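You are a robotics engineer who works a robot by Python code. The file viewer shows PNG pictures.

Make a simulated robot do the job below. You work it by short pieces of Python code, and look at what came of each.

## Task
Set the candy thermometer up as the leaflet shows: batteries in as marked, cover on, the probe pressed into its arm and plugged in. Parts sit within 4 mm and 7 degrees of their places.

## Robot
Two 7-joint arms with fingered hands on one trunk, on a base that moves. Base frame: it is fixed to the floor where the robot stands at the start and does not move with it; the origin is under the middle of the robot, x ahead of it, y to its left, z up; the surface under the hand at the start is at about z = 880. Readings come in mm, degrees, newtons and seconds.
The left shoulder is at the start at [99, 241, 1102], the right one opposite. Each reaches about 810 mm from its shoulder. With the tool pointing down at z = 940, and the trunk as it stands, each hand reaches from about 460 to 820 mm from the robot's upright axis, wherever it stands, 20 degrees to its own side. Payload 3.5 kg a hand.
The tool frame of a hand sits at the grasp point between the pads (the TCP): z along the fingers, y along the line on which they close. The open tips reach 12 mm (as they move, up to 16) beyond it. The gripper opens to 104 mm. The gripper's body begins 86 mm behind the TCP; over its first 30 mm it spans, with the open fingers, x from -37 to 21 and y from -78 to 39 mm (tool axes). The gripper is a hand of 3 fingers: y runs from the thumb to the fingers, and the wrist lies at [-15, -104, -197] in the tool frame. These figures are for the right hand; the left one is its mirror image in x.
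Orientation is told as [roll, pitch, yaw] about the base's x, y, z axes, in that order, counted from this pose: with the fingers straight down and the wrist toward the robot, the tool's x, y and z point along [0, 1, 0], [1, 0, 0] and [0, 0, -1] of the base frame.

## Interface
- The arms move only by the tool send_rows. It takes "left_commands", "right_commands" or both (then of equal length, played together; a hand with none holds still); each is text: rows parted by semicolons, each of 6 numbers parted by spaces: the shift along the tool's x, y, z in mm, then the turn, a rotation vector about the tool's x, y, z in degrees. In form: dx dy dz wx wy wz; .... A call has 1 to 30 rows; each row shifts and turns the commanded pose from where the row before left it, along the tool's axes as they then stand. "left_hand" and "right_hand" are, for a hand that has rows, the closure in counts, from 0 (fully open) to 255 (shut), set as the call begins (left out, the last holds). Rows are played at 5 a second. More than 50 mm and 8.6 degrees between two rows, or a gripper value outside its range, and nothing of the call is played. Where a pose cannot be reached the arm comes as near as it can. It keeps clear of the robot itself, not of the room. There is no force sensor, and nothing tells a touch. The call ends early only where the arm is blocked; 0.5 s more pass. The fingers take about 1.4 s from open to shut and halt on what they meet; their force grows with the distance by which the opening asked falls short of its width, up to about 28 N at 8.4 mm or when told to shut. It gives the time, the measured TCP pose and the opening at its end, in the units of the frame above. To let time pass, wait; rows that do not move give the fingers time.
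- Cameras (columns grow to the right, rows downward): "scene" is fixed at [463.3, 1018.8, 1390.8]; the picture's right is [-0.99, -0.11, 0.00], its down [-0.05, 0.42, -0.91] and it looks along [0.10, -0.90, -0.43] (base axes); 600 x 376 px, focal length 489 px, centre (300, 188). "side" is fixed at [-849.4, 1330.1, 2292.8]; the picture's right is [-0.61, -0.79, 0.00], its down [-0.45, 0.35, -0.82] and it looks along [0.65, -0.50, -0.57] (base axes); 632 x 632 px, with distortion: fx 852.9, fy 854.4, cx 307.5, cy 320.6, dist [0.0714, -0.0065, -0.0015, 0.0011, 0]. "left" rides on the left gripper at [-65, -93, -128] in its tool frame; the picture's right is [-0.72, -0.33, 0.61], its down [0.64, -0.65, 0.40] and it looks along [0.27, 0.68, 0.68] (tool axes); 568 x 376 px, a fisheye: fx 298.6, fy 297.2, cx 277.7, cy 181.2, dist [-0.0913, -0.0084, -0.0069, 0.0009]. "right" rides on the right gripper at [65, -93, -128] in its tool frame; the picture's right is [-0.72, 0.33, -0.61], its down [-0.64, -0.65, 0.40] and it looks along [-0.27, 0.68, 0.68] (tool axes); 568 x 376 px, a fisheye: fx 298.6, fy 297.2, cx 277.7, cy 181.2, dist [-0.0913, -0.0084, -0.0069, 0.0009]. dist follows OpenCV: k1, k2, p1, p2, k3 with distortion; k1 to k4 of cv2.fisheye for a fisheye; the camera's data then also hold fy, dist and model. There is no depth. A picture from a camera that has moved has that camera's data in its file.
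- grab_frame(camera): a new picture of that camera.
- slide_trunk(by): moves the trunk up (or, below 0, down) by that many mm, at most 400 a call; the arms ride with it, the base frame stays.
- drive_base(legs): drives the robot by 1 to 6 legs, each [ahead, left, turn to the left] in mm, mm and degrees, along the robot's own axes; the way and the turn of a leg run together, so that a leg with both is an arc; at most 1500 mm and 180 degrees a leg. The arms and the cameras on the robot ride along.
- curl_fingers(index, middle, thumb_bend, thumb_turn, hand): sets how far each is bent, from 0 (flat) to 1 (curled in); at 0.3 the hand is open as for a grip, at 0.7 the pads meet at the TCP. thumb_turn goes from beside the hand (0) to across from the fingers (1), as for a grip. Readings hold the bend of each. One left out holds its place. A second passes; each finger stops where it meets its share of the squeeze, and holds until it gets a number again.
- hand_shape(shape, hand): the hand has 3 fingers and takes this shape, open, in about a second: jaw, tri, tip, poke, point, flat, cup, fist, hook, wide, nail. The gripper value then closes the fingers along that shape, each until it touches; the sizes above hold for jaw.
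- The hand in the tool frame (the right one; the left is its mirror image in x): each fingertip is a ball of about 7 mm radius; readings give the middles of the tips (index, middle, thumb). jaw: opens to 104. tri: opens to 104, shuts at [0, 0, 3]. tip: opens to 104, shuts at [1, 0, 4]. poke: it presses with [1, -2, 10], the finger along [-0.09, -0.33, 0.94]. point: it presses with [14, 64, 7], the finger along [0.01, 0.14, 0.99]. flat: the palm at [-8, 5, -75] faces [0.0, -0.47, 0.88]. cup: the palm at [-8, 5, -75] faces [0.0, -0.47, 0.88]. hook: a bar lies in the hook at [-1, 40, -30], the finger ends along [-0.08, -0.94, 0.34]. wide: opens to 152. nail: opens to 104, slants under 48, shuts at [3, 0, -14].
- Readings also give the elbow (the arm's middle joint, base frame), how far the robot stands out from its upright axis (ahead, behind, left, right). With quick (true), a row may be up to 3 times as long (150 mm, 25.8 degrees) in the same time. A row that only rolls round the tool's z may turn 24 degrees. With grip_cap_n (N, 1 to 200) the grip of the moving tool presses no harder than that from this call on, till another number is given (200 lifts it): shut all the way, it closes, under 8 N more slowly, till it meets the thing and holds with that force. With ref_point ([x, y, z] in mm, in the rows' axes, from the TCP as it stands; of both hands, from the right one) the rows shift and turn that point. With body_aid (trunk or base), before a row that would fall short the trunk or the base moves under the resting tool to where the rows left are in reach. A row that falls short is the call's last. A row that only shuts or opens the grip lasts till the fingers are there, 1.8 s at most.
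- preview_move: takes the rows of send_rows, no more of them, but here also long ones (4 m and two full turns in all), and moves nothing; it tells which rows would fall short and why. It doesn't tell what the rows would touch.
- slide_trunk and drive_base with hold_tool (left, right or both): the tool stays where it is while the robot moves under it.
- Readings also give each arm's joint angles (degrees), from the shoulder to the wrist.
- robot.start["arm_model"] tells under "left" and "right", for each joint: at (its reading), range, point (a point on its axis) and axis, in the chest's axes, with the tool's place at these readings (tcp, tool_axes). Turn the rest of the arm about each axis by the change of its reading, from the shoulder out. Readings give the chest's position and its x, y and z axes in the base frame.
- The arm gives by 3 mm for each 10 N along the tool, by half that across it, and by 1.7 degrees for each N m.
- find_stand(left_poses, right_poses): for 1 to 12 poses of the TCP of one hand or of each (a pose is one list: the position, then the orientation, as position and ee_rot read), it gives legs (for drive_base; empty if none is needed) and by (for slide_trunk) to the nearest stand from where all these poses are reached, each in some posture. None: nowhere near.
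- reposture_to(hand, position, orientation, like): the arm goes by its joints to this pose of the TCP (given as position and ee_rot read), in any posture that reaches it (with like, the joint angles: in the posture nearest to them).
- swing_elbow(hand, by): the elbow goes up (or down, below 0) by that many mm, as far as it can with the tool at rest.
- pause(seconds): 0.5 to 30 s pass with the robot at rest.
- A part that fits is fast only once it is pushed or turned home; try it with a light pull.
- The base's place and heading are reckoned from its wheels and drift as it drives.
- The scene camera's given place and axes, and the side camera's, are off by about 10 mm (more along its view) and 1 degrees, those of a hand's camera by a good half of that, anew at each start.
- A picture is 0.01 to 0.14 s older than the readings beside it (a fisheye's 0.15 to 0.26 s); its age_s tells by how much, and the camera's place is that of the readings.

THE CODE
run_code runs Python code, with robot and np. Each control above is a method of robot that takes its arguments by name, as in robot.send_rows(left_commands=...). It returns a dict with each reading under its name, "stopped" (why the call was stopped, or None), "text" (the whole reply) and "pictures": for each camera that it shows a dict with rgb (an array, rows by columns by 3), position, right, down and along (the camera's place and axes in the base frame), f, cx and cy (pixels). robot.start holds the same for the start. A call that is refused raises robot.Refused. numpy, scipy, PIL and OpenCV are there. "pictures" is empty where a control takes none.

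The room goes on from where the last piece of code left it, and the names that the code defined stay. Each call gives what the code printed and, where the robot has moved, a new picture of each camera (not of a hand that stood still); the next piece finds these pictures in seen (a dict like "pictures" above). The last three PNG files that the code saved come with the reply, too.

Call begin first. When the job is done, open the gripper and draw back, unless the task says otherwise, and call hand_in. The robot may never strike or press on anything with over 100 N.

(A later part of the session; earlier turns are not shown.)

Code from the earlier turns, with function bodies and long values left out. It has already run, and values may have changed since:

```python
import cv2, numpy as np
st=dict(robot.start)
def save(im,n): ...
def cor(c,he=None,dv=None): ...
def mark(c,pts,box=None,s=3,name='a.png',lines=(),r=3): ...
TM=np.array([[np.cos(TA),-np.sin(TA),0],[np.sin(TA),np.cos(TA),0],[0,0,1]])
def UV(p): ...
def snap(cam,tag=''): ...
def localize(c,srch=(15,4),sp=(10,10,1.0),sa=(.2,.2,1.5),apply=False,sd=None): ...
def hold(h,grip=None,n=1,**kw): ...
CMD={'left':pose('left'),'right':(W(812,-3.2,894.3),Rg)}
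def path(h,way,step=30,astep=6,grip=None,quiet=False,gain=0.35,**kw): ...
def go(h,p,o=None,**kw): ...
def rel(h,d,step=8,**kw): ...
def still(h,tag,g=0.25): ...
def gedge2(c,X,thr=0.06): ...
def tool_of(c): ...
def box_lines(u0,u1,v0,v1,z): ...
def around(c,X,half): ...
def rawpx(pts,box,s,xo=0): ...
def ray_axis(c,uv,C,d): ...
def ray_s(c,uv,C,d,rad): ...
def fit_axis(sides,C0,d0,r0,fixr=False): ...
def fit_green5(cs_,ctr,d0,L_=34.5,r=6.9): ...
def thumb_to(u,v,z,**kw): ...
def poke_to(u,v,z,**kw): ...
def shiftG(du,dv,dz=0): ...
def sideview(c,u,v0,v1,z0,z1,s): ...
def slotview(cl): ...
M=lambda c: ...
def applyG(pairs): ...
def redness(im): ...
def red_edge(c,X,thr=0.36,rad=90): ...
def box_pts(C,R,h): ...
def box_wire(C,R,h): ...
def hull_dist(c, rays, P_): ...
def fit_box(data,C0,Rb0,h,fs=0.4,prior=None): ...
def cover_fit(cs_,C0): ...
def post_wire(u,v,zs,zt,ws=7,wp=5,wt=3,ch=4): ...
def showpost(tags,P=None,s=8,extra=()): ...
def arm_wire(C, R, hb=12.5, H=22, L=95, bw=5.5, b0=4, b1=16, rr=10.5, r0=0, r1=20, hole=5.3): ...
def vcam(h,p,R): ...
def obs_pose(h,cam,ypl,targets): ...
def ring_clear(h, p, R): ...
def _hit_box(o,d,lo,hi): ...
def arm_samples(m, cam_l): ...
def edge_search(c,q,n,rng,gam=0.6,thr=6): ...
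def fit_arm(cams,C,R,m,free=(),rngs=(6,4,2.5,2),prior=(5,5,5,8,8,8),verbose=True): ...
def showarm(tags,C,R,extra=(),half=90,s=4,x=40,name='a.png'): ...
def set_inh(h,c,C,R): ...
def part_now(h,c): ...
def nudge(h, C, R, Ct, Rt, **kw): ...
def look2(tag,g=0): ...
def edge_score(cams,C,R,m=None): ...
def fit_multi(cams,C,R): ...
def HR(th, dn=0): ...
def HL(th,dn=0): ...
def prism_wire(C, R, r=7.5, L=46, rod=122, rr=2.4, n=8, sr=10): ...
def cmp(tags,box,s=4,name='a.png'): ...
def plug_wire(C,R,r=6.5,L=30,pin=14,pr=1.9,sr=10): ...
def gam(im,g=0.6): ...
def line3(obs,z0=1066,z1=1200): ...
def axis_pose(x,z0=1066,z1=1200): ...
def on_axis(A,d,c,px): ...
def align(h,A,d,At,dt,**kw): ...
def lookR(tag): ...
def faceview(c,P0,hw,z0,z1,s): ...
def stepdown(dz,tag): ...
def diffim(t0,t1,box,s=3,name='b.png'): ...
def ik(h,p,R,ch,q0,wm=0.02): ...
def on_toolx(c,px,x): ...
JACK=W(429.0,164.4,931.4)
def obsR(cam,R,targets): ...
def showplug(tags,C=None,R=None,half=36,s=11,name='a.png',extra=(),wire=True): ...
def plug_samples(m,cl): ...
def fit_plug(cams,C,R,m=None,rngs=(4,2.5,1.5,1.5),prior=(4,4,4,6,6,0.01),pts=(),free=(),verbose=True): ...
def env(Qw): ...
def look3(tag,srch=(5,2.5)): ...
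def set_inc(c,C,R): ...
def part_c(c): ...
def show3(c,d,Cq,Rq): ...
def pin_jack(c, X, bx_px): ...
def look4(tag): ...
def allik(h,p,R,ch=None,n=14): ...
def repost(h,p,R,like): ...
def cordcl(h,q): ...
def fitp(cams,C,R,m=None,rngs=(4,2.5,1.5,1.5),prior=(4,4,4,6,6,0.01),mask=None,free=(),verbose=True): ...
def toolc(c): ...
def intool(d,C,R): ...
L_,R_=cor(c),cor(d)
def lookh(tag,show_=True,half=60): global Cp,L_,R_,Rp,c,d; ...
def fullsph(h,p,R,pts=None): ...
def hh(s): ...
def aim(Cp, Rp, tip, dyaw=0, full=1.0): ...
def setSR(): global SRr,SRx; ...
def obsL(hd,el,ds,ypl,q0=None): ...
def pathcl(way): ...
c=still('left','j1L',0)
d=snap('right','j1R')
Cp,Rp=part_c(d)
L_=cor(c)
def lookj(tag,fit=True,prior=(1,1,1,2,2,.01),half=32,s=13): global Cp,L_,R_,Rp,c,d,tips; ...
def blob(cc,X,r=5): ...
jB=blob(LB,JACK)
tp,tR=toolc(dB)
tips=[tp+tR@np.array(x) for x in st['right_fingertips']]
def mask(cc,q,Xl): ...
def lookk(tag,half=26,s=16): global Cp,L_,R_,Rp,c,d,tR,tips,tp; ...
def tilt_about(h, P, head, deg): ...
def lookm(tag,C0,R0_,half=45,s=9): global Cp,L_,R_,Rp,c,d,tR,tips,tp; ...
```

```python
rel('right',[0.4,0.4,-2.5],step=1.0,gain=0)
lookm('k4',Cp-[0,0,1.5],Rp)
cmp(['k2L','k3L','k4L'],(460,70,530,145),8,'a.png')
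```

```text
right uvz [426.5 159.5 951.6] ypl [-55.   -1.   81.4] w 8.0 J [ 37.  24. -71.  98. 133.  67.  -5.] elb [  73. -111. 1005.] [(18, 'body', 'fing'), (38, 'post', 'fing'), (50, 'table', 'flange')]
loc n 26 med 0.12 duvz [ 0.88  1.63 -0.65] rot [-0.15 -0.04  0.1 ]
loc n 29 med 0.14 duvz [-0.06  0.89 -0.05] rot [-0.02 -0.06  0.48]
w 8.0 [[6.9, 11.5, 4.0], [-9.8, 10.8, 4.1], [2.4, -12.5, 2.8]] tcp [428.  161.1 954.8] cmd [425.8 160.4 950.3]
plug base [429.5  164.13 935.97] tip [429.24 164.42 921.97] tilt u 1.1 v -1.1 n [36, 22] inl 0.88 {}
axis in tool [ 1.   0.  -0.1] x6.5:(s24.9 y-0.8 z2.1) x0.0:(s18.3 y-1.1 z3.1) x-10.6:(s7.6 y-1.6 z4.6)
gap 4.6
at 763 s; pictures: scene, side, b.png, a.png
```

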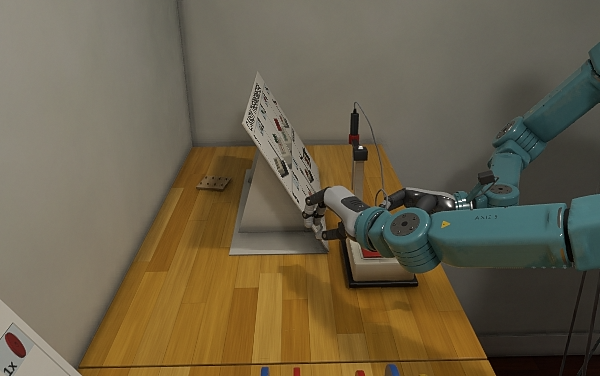

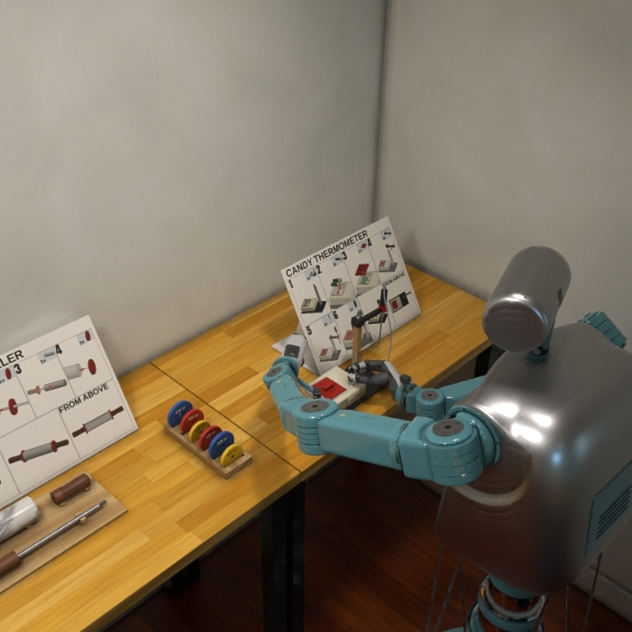

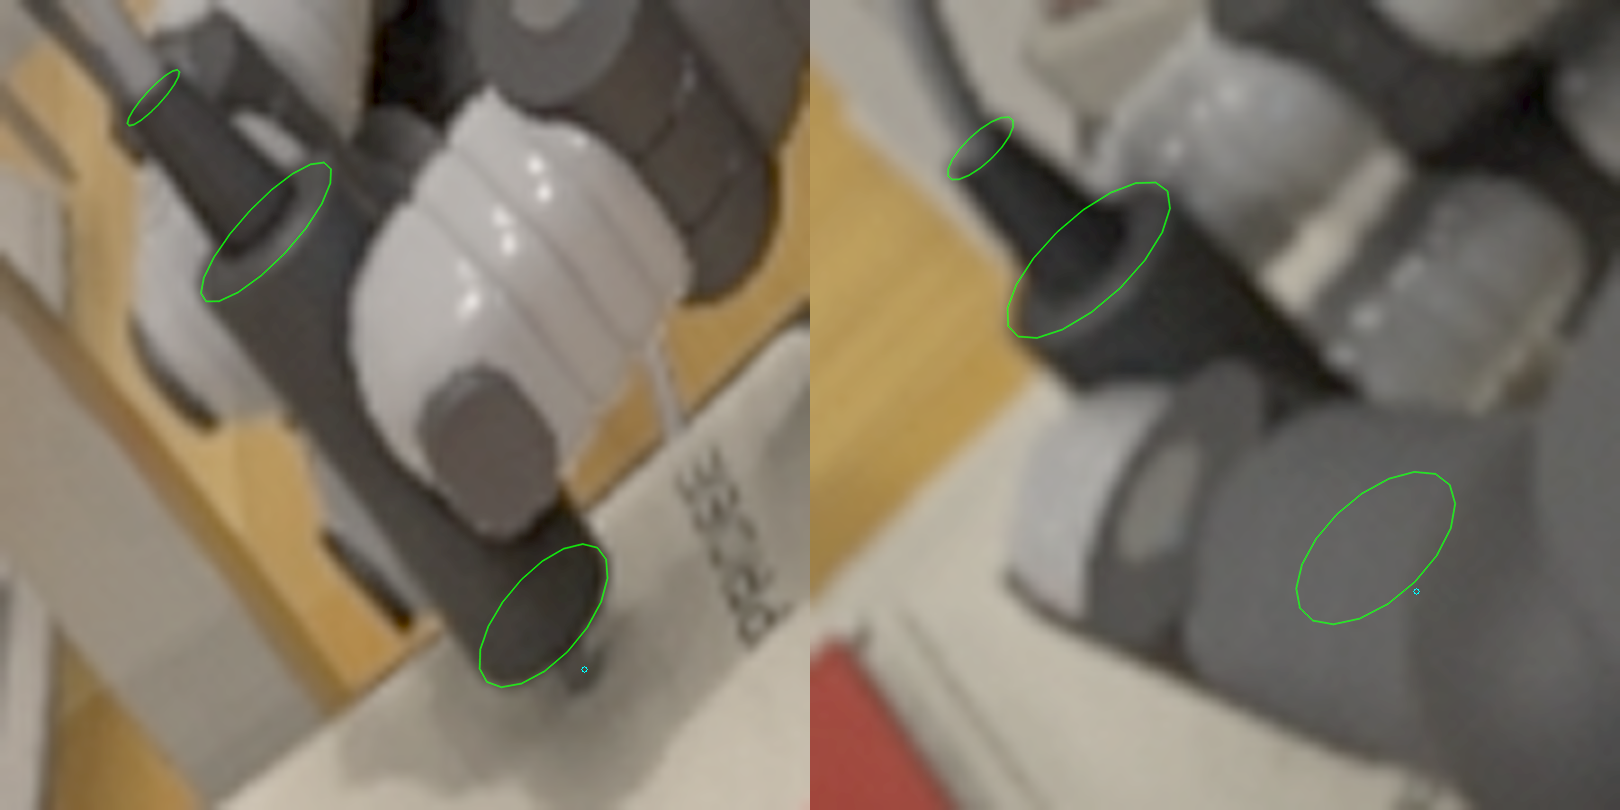

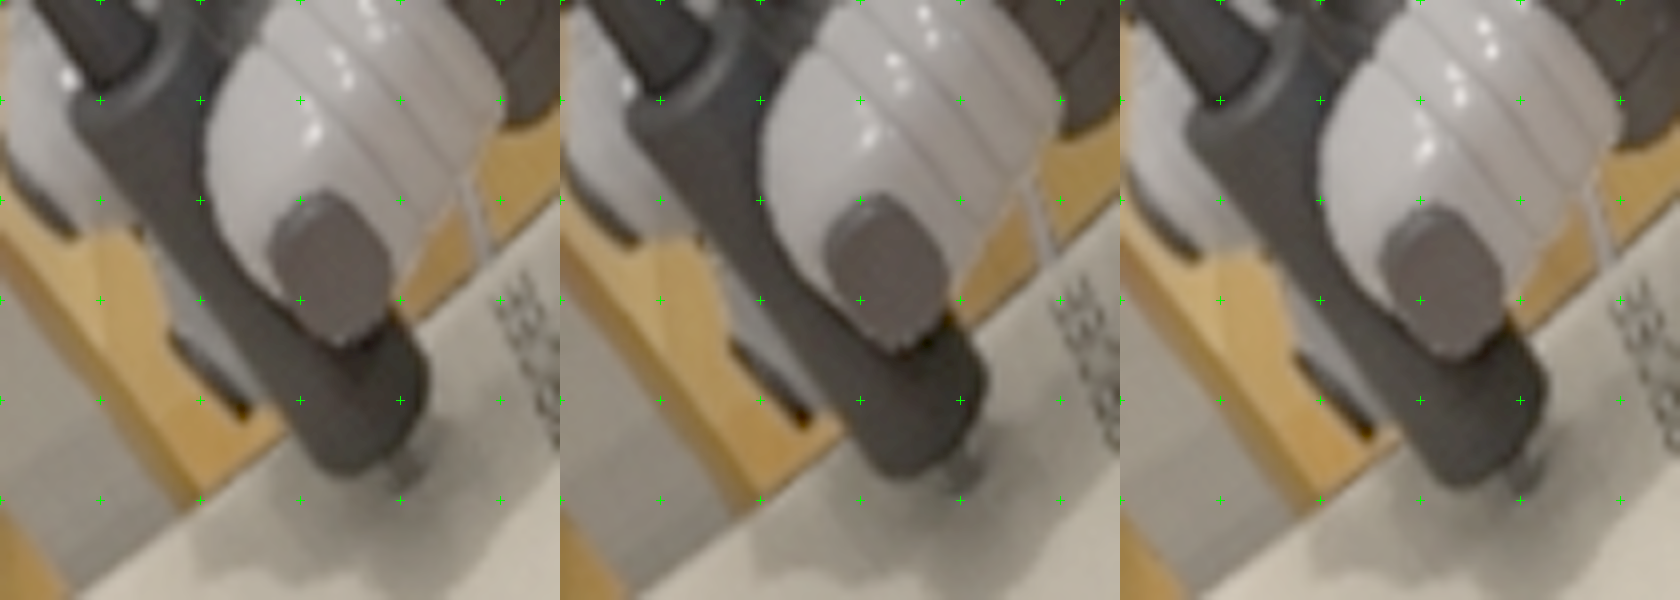

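```python
p0,R0c=CMD['right']
way=[(p0+TM@np.array([0.8*np.cos(a)-0.4,0.8*np.sin(a)+0.3,-1.0*a/12.57]),R0c) for a in np.linspace(0,12.57,13)]+[(p0+TM@np.array([-0.4,0.3,-1.0]),R0c)]
path('right',way,step=5,gain=0)
lookm('k5',Cp-[0,0,1.0],Rp)
cmp(['k3L','k4L','k5L'],(460,70,530,145),8,'a.png')
```

```text
right uvz [426.1 160.  951.4] ypl [-55.1  -1.   81.6] w 8.1 J [ 37.  24. -70.  98. 133.  67.  -5.] elb [  75. -110. 1000.] [(19, 'body', 'fing'), (38, 'post', 'fing'), (50, 'table', 'flange')]
loc n 26 med 0.11 duvz [1.3  0.78 0.1 ] rot [-0.14 -0.06  0.16]
loc n 29 med 0.13 duvz [ 0.1   0.98 -0.03] rot [-0.02 -0.07  0.46]
w 8.1 [[6.9, 11.5, 4.0], [-9.8, 10.8, 4.1], [1.2, -11.9, 2.3]] tcp [427.9 161.6 954.6] cmd [425.4 160.7 949.3]
plug base [429.41 164.21 935.39] tip [429.34 164.28 921.39] tilt u 0.3 v -0.3 n [35, 22] inl 0.94 {}
axis in tool [ 1.   0.  -0.1] x6.5:(s25.3 y-1.0 z1.8) x0.0:(s18.8 y-1.1 z2.7) x-10.6:(s8.0 y-1.4 z4.3)
gap 4.0
at 766 s; pictures: scene, side, b.png, a.png
```

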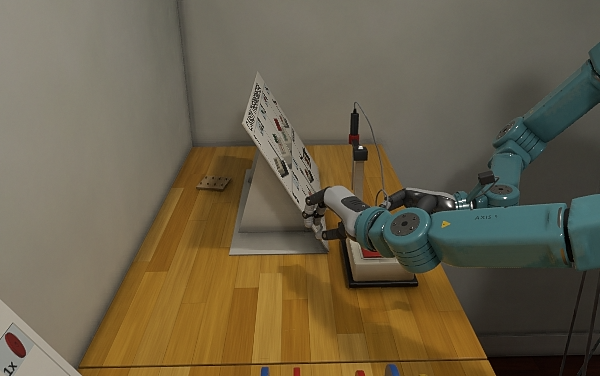

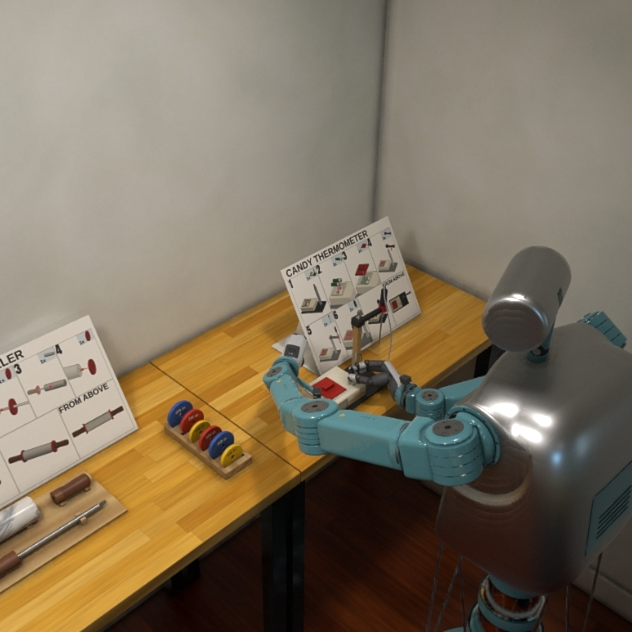

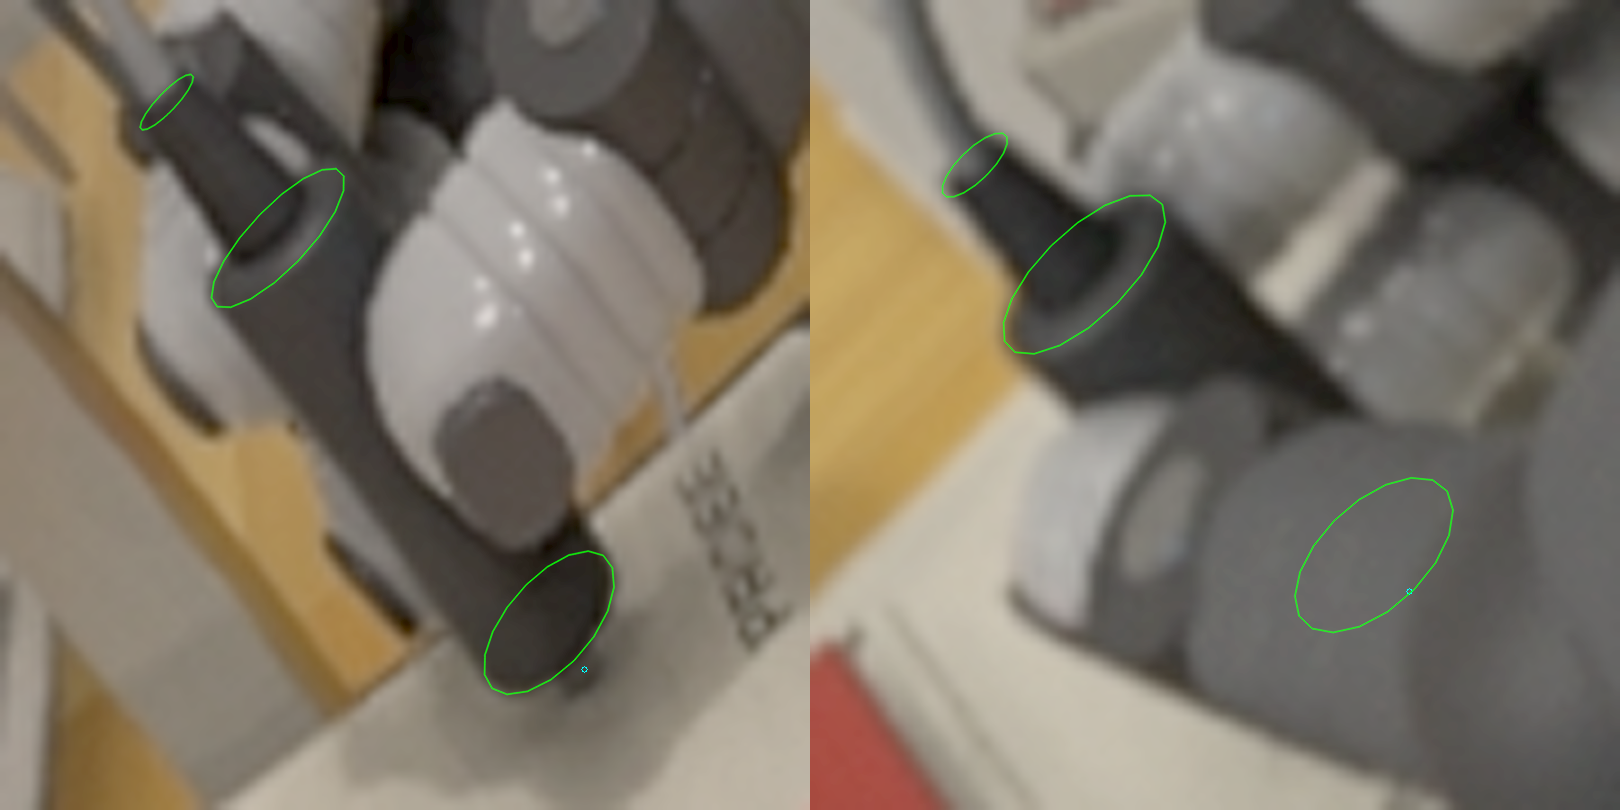

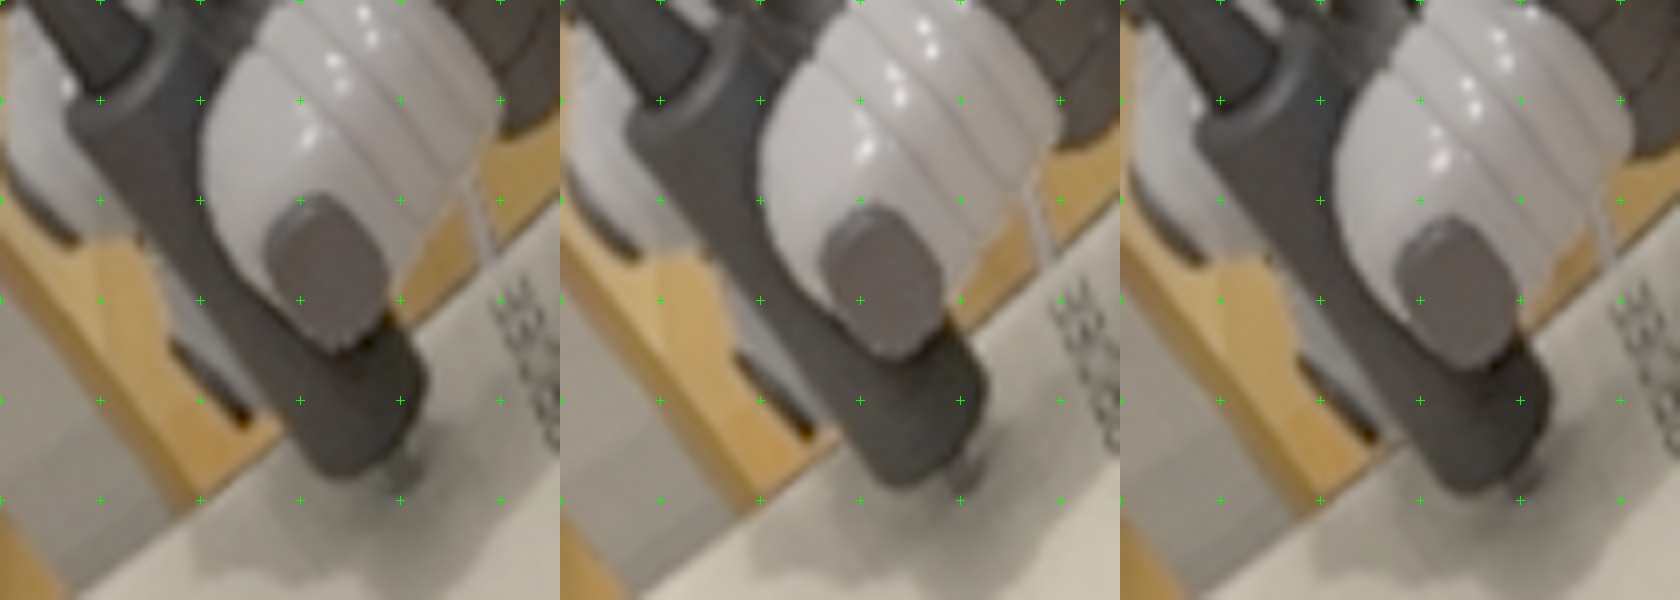

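```python
rel('right',[0,0,-2.5],step=0.8,gain=0)
lookm('k6',Cp-[0,0,1.5],Rp)
cmp(['k4L','k5L','k6L'],(460,70,530,145),8,'a.png')
```

```text
right uvz [426.  160.5 950.1] ypl [-55.   -0.9  81.4] w 8.1 J [ 37.  24. -71.  97. 132.  67.  -5.] elb [  73. -108. 1001.] [(16, 'body', 'fing'), (38, 'post', 'fing'), (47, 'table', 'flange')]
loc n 26 med 0.11 duvz [1.21 0.73 0.07] rot [-0.14 -0.06  0.17]
loc n 26 med 0.13 duvz [2.21 0.51 0.21] rot [-0.02 -0.12  0.38]
w 8.1 [[6.9, 11.5, 4.0], [-9.8, 10.8, 4.1], [1.2, -11.9, 2.3]] tcp [428.4 162.7 950.5] cmd [425.4 160.7 946.8]
plug base [429.38 164.44 931.96] tip [429.23 164.25 917.96] tilt u 0.6 v 0.8 n [35, 24] inl 0.91 {}
axis in tool [ 1.   0.  -0.1] x6.5:(s24.8 y-0.9 z1.3) x0.0:(s18.3 y-0.9 z2.1) x-10.6:(s7.6 y-1.1 z3.5)
gap 0.6
at 768 s; pictures: scene, right, side, b.png, a.png
```

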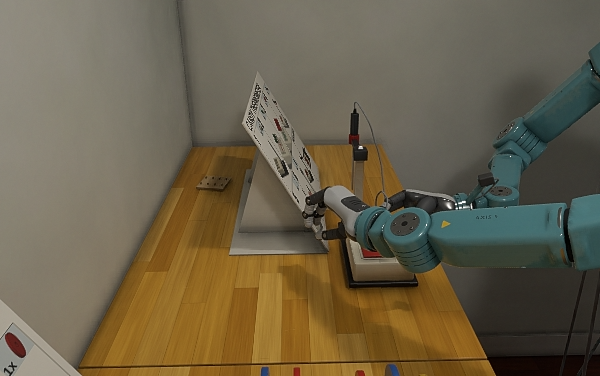

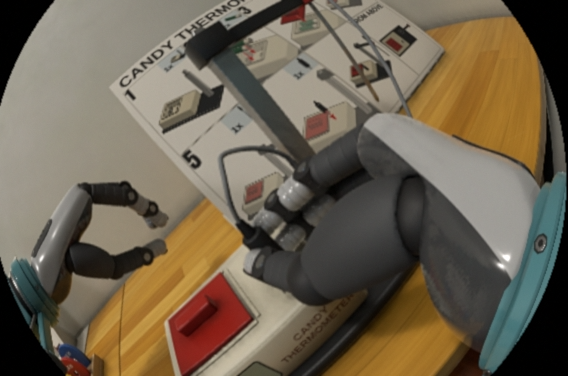

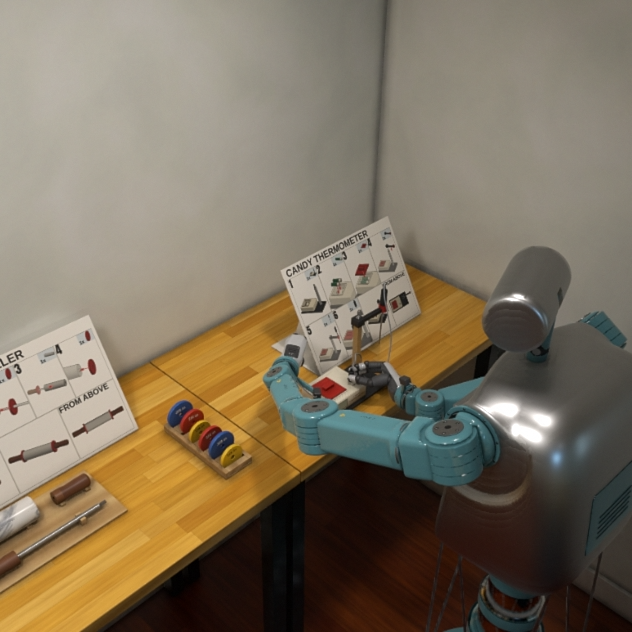

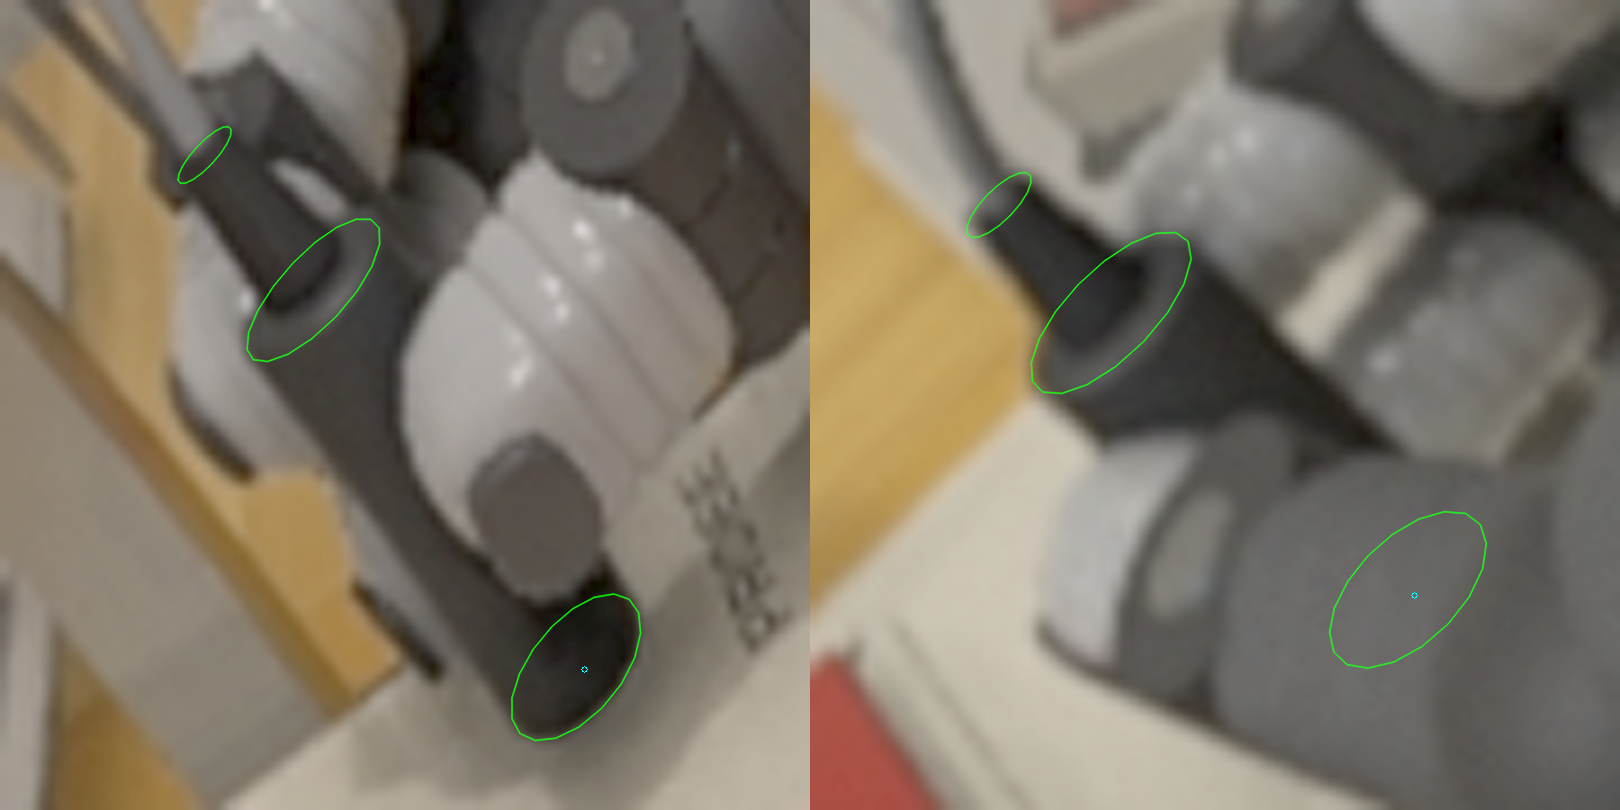

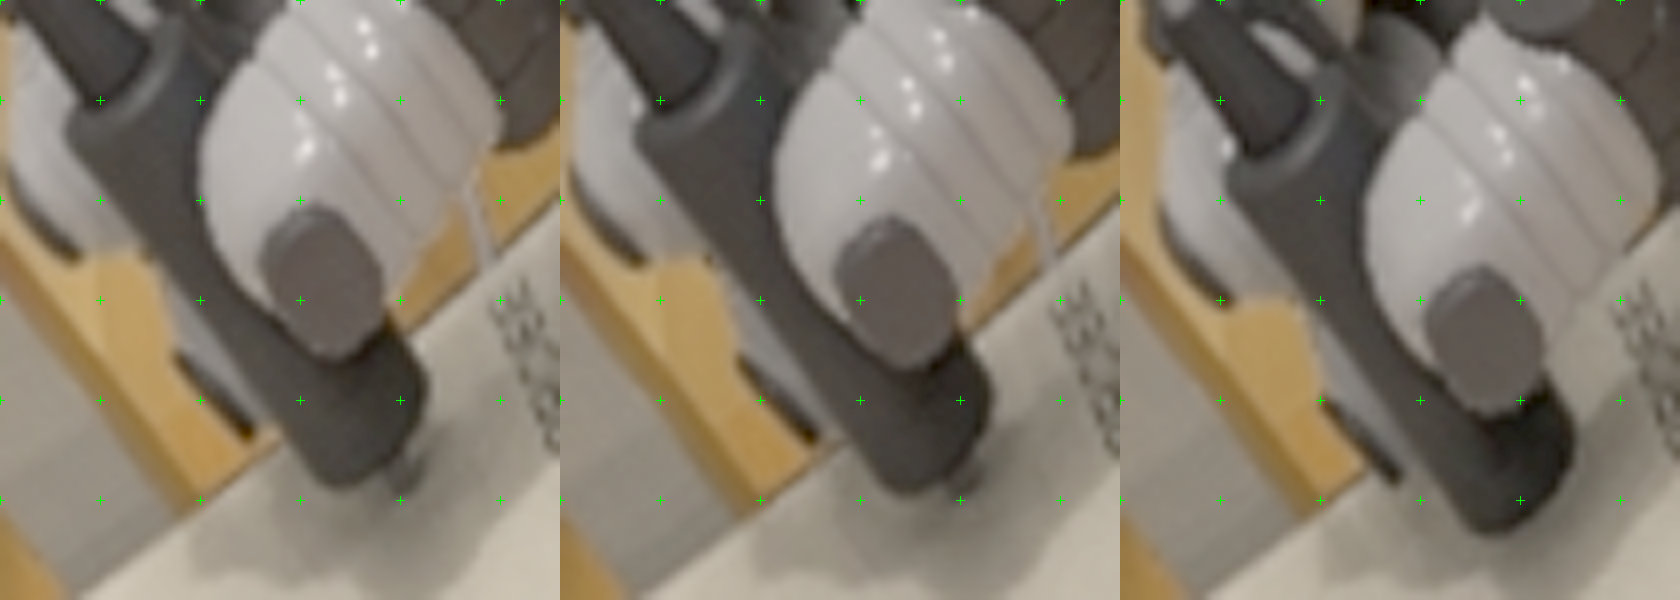

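```python
rel('right',[0,0,-1.6],step=0.8,gain=0)
lookm('k7',Cp-[0,0,0.3],Rp)
cmp(['k6L','k7L'],(480,95,530,150),14,'a.png')
```

```text
right uvz [427.2 162.  947.8] ypl [-55.1  -1.1  81.4] w 8.1 J [ 37.  24. -71.  97. 132.  67.  -5.] elb [  73. -108. 1001.] [(15, 'body', 'fing'), (38, 'post', 'fing'), (46, 'table', 'flange')]
loc n 26 med 0.11 duvz [1.22 0.79 0.13] rot [-0.15 -0.06  0.16]
loc n 26 med 0.12 duvz [2.22 1.51 0.45] rot [-0.05 -0.13  0.35]
w 8.1 [[6.9, 11.5, 4.0], [-9.8, 10.8, 4.1], [1.2, -11.9, 2.3]] tcp [428.7 162.3 950.2] cmd [425.4 160.7 945.2]
plug base [429.45 164.45 931.43] tip [429.22 164.15 917.43] tilt u 0.9 v 1.2 n [37, 22] inl 0.89 {}
axis in tool [ 1.   0.  -0.1] x6.5:(s24.9 y-1.4 z1.6) x0.0:(s18.4 y-1.4 z2.4) x-10.6:(s7.7 y-1.6 z3.7)
gap 0.0
at 769 s; pictures: scene, side, b.png, a.png
```

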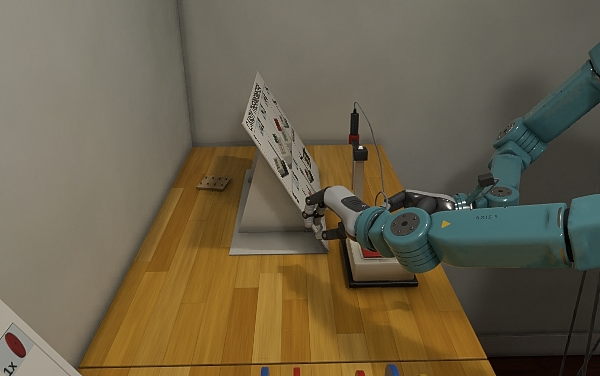

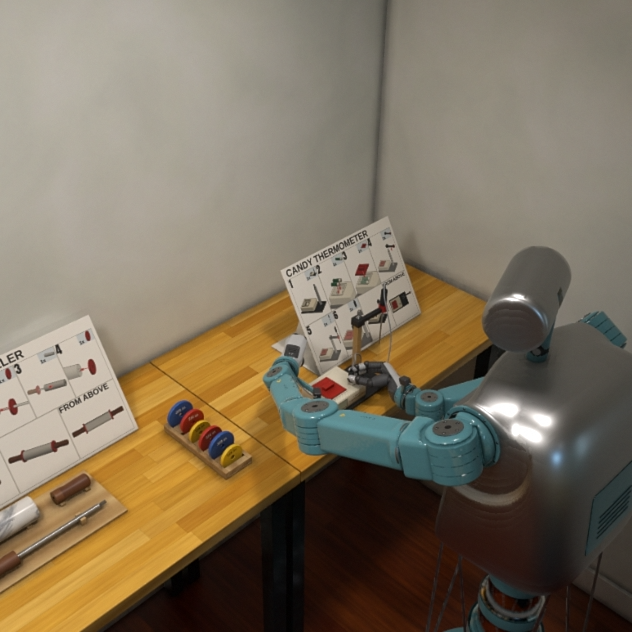

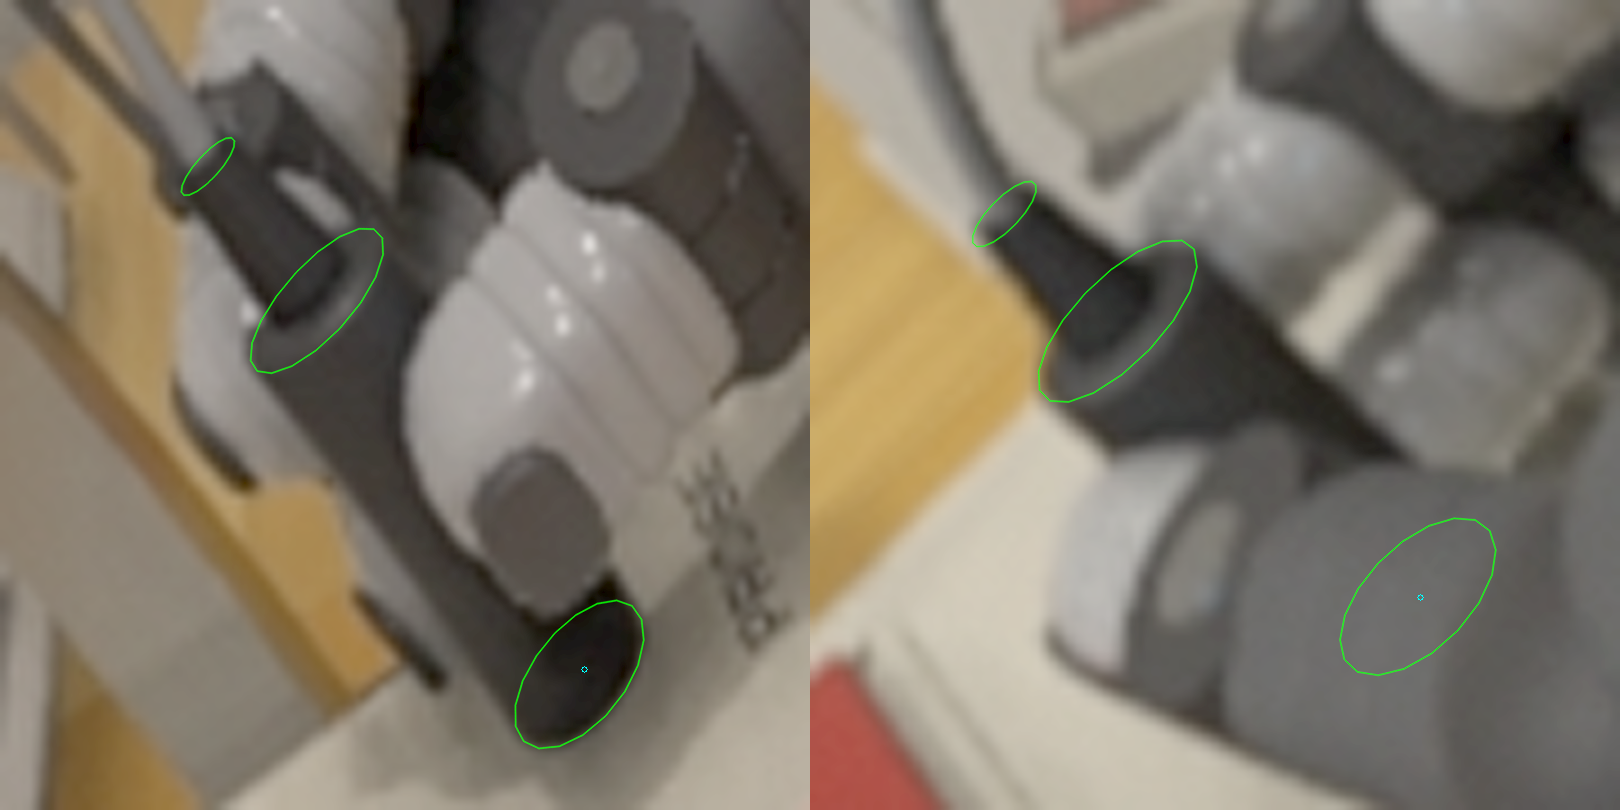

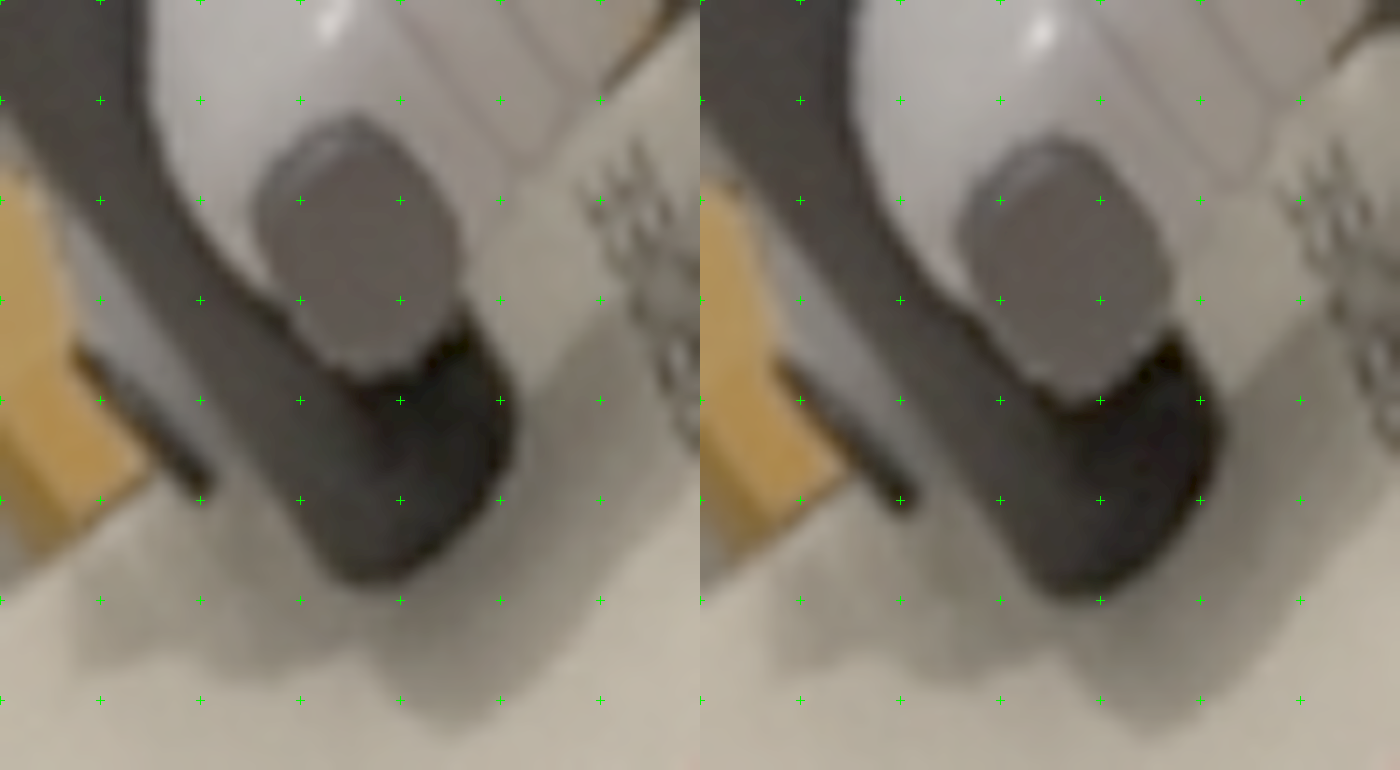

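```python
rel('right',[0,0,-1.3],step=0.7,gain=0)
lookm('k8',Cp,Rp)
cmp(['k7L','k8L'],(480,95,530,150),14,'a.png')
```

```text
right uvz [427.  161.3 946.5] ypl [-55.   -0.9  81.5] w 8.8 J [ 36.  24. -71.  97. 132.  67.  -4.] elb [  72. -110. 1000.] [(15, 'body', 'fing'), (38, 'post', 'fing'), (46, 'table', 'flange')]
loc n 26 med 0.10 duvz [1.24 0.78 0.18] rot [-0.14 -0.05  0.17]
loc n 26 med 0.11 duvz [2.87 2.77 1.11] rot [-0.09 -0.16  0.45]
w 8.8 [[7.6, 10.1, 3.1], [-9.8, 10.8, 4.1], [1.2, -11.9, 2.3]] tcp [428.4 162.6 949.1] cmd [425.4 160.7 943.9]
plug base [429.39 164.46 930.81] tip [429.43 164.15 916.81] tilt u -0.2 v 1.3 n [36, 23] inl 0.89 {}
axis in tool [ 1.  -0.  -0.1] x6.5:(s24.6 y-1.3 z1.2) x0.0:(s18.0 y-1.3 z2.1) x-10.6:(s7.3 y-1.3 z3.5)
gap -0.6
at 770 s; pictures: scene, side, b.png, a.png
```

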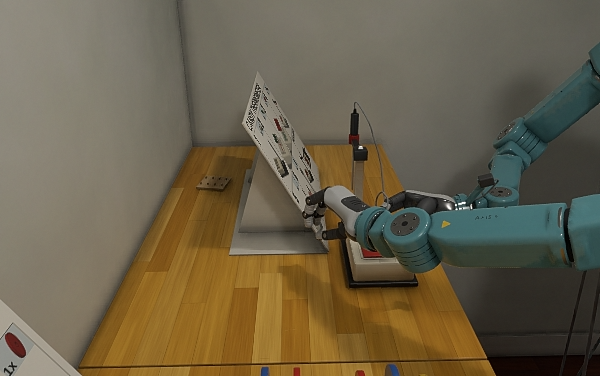

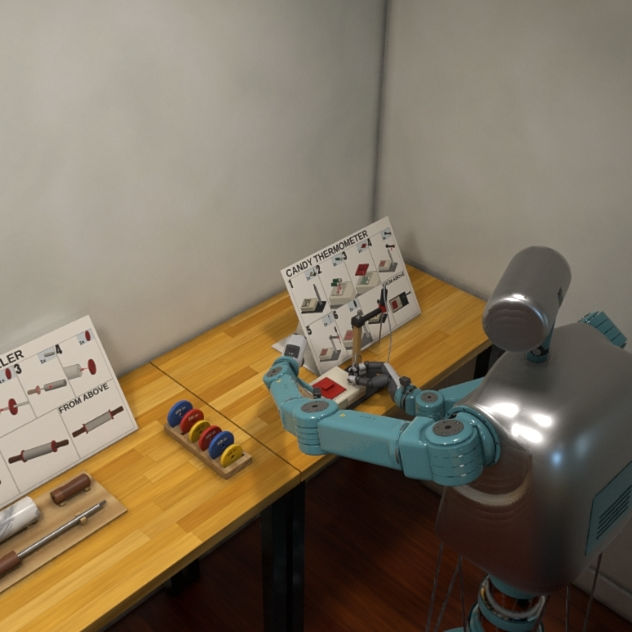

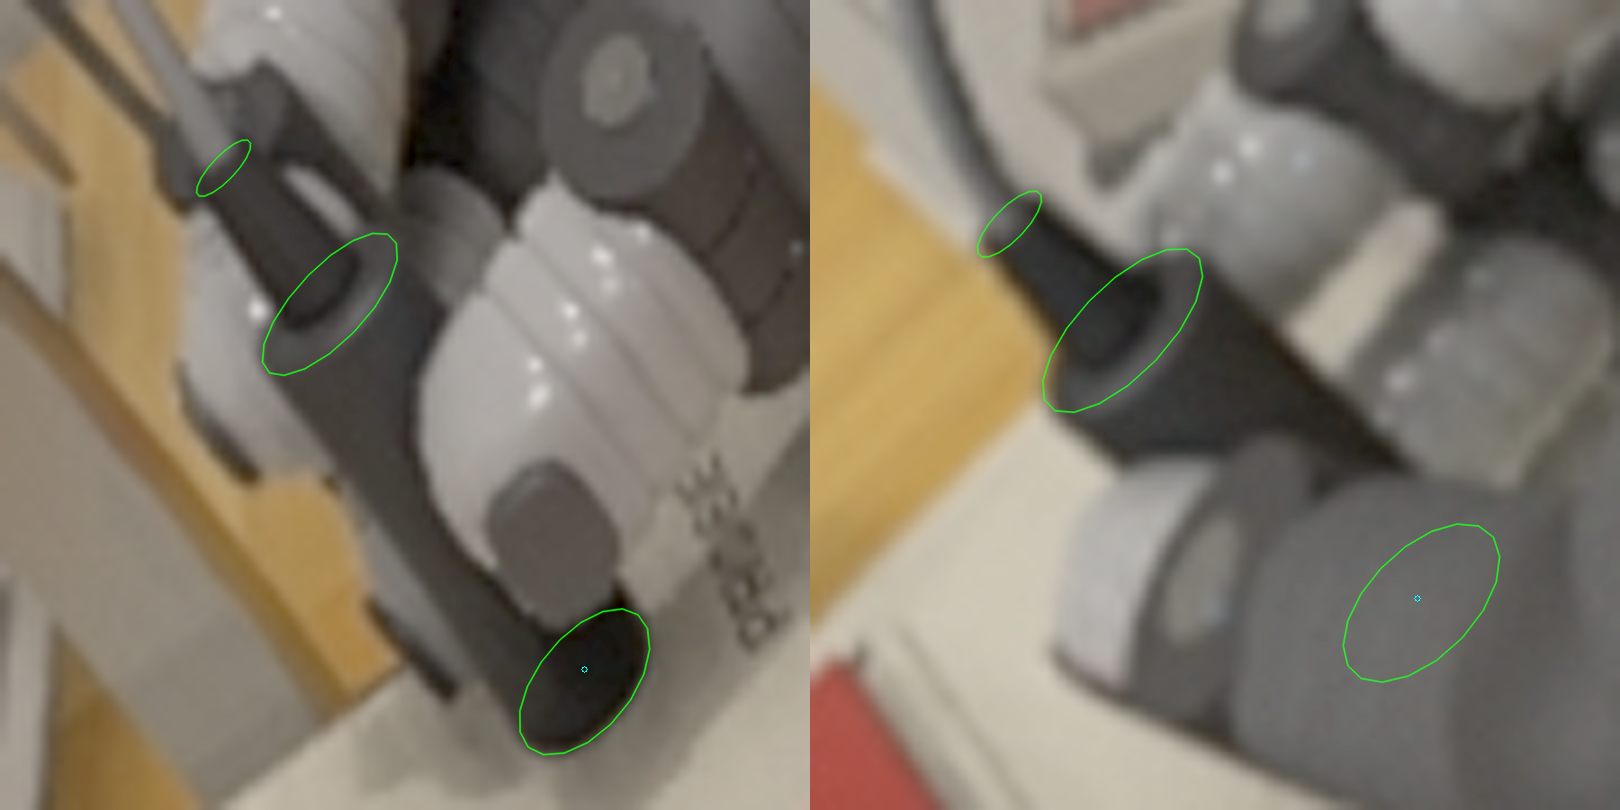

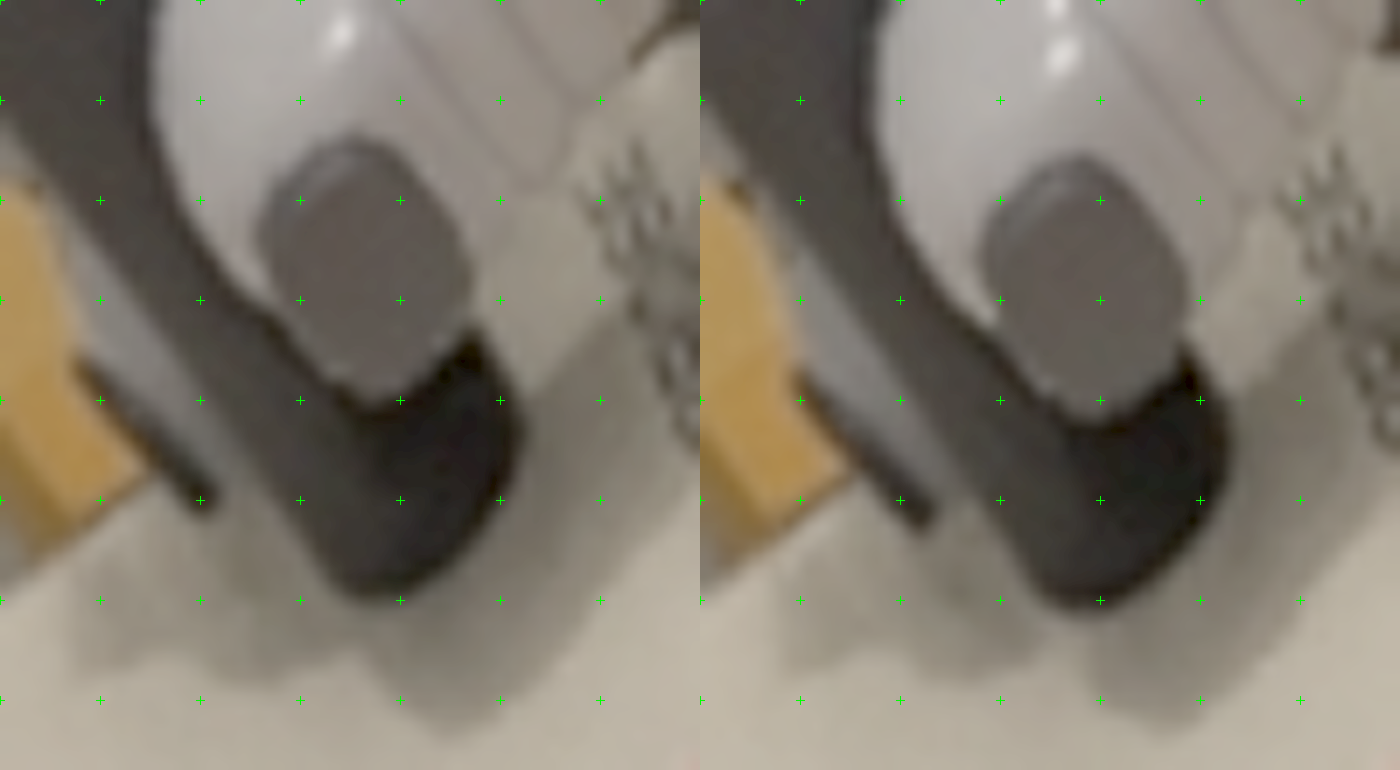

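```python
rel('right',[0.2,0,-1.4],step=0.7,gain=0)
lookm('k9',Cp,Rp)
cmp(['k8L','k9L'],(480,95,530,150),14,'a.png')
```

```text
right uvz [427.1 161.2 946.2] ypl [-55.   -1.1  81.6] w 8.8 J [ 36.  24. -71.  97. 132.  67.  -4.] elb [  72. -110. 1000.] [(15, 'body', 'fing'), (37, 'post', 'fing'), (45, 'table', 'flange')]
loc n 26 med 0.09 duvz [1.17 0.83 0.21] rot [-0.12 -0.04  0.17]
loc n 26 med 0.12 duvz [2.76 1.67 1.47] rot [-0.04 -0.14  0.45]
w 8.8 [[8.2, 9.8, 3.3], [-9.8, 10.8, 4.1], [1.2, -11.9, 2.3]] tcp [428.3 162.1 948.9] cmd [425.6 160.7 942.5]
plug base [429.56 164.29 930.59] tip [429.59 164.02 916.6 ] tilt u -0.1 v 1.1 n [34, 24] inl 0.89 {}
axis in tool [ 1.   0.  -0.1] x6.5:(s24.5 y-1.4 z1.6) x0.0:(s18.0 y-1.4 z2.5) x-10.6:(s7.3 y-1.4 z3.9)
gap -0.8
at 771 s; pictures: scene, side, b.png, a.png
```

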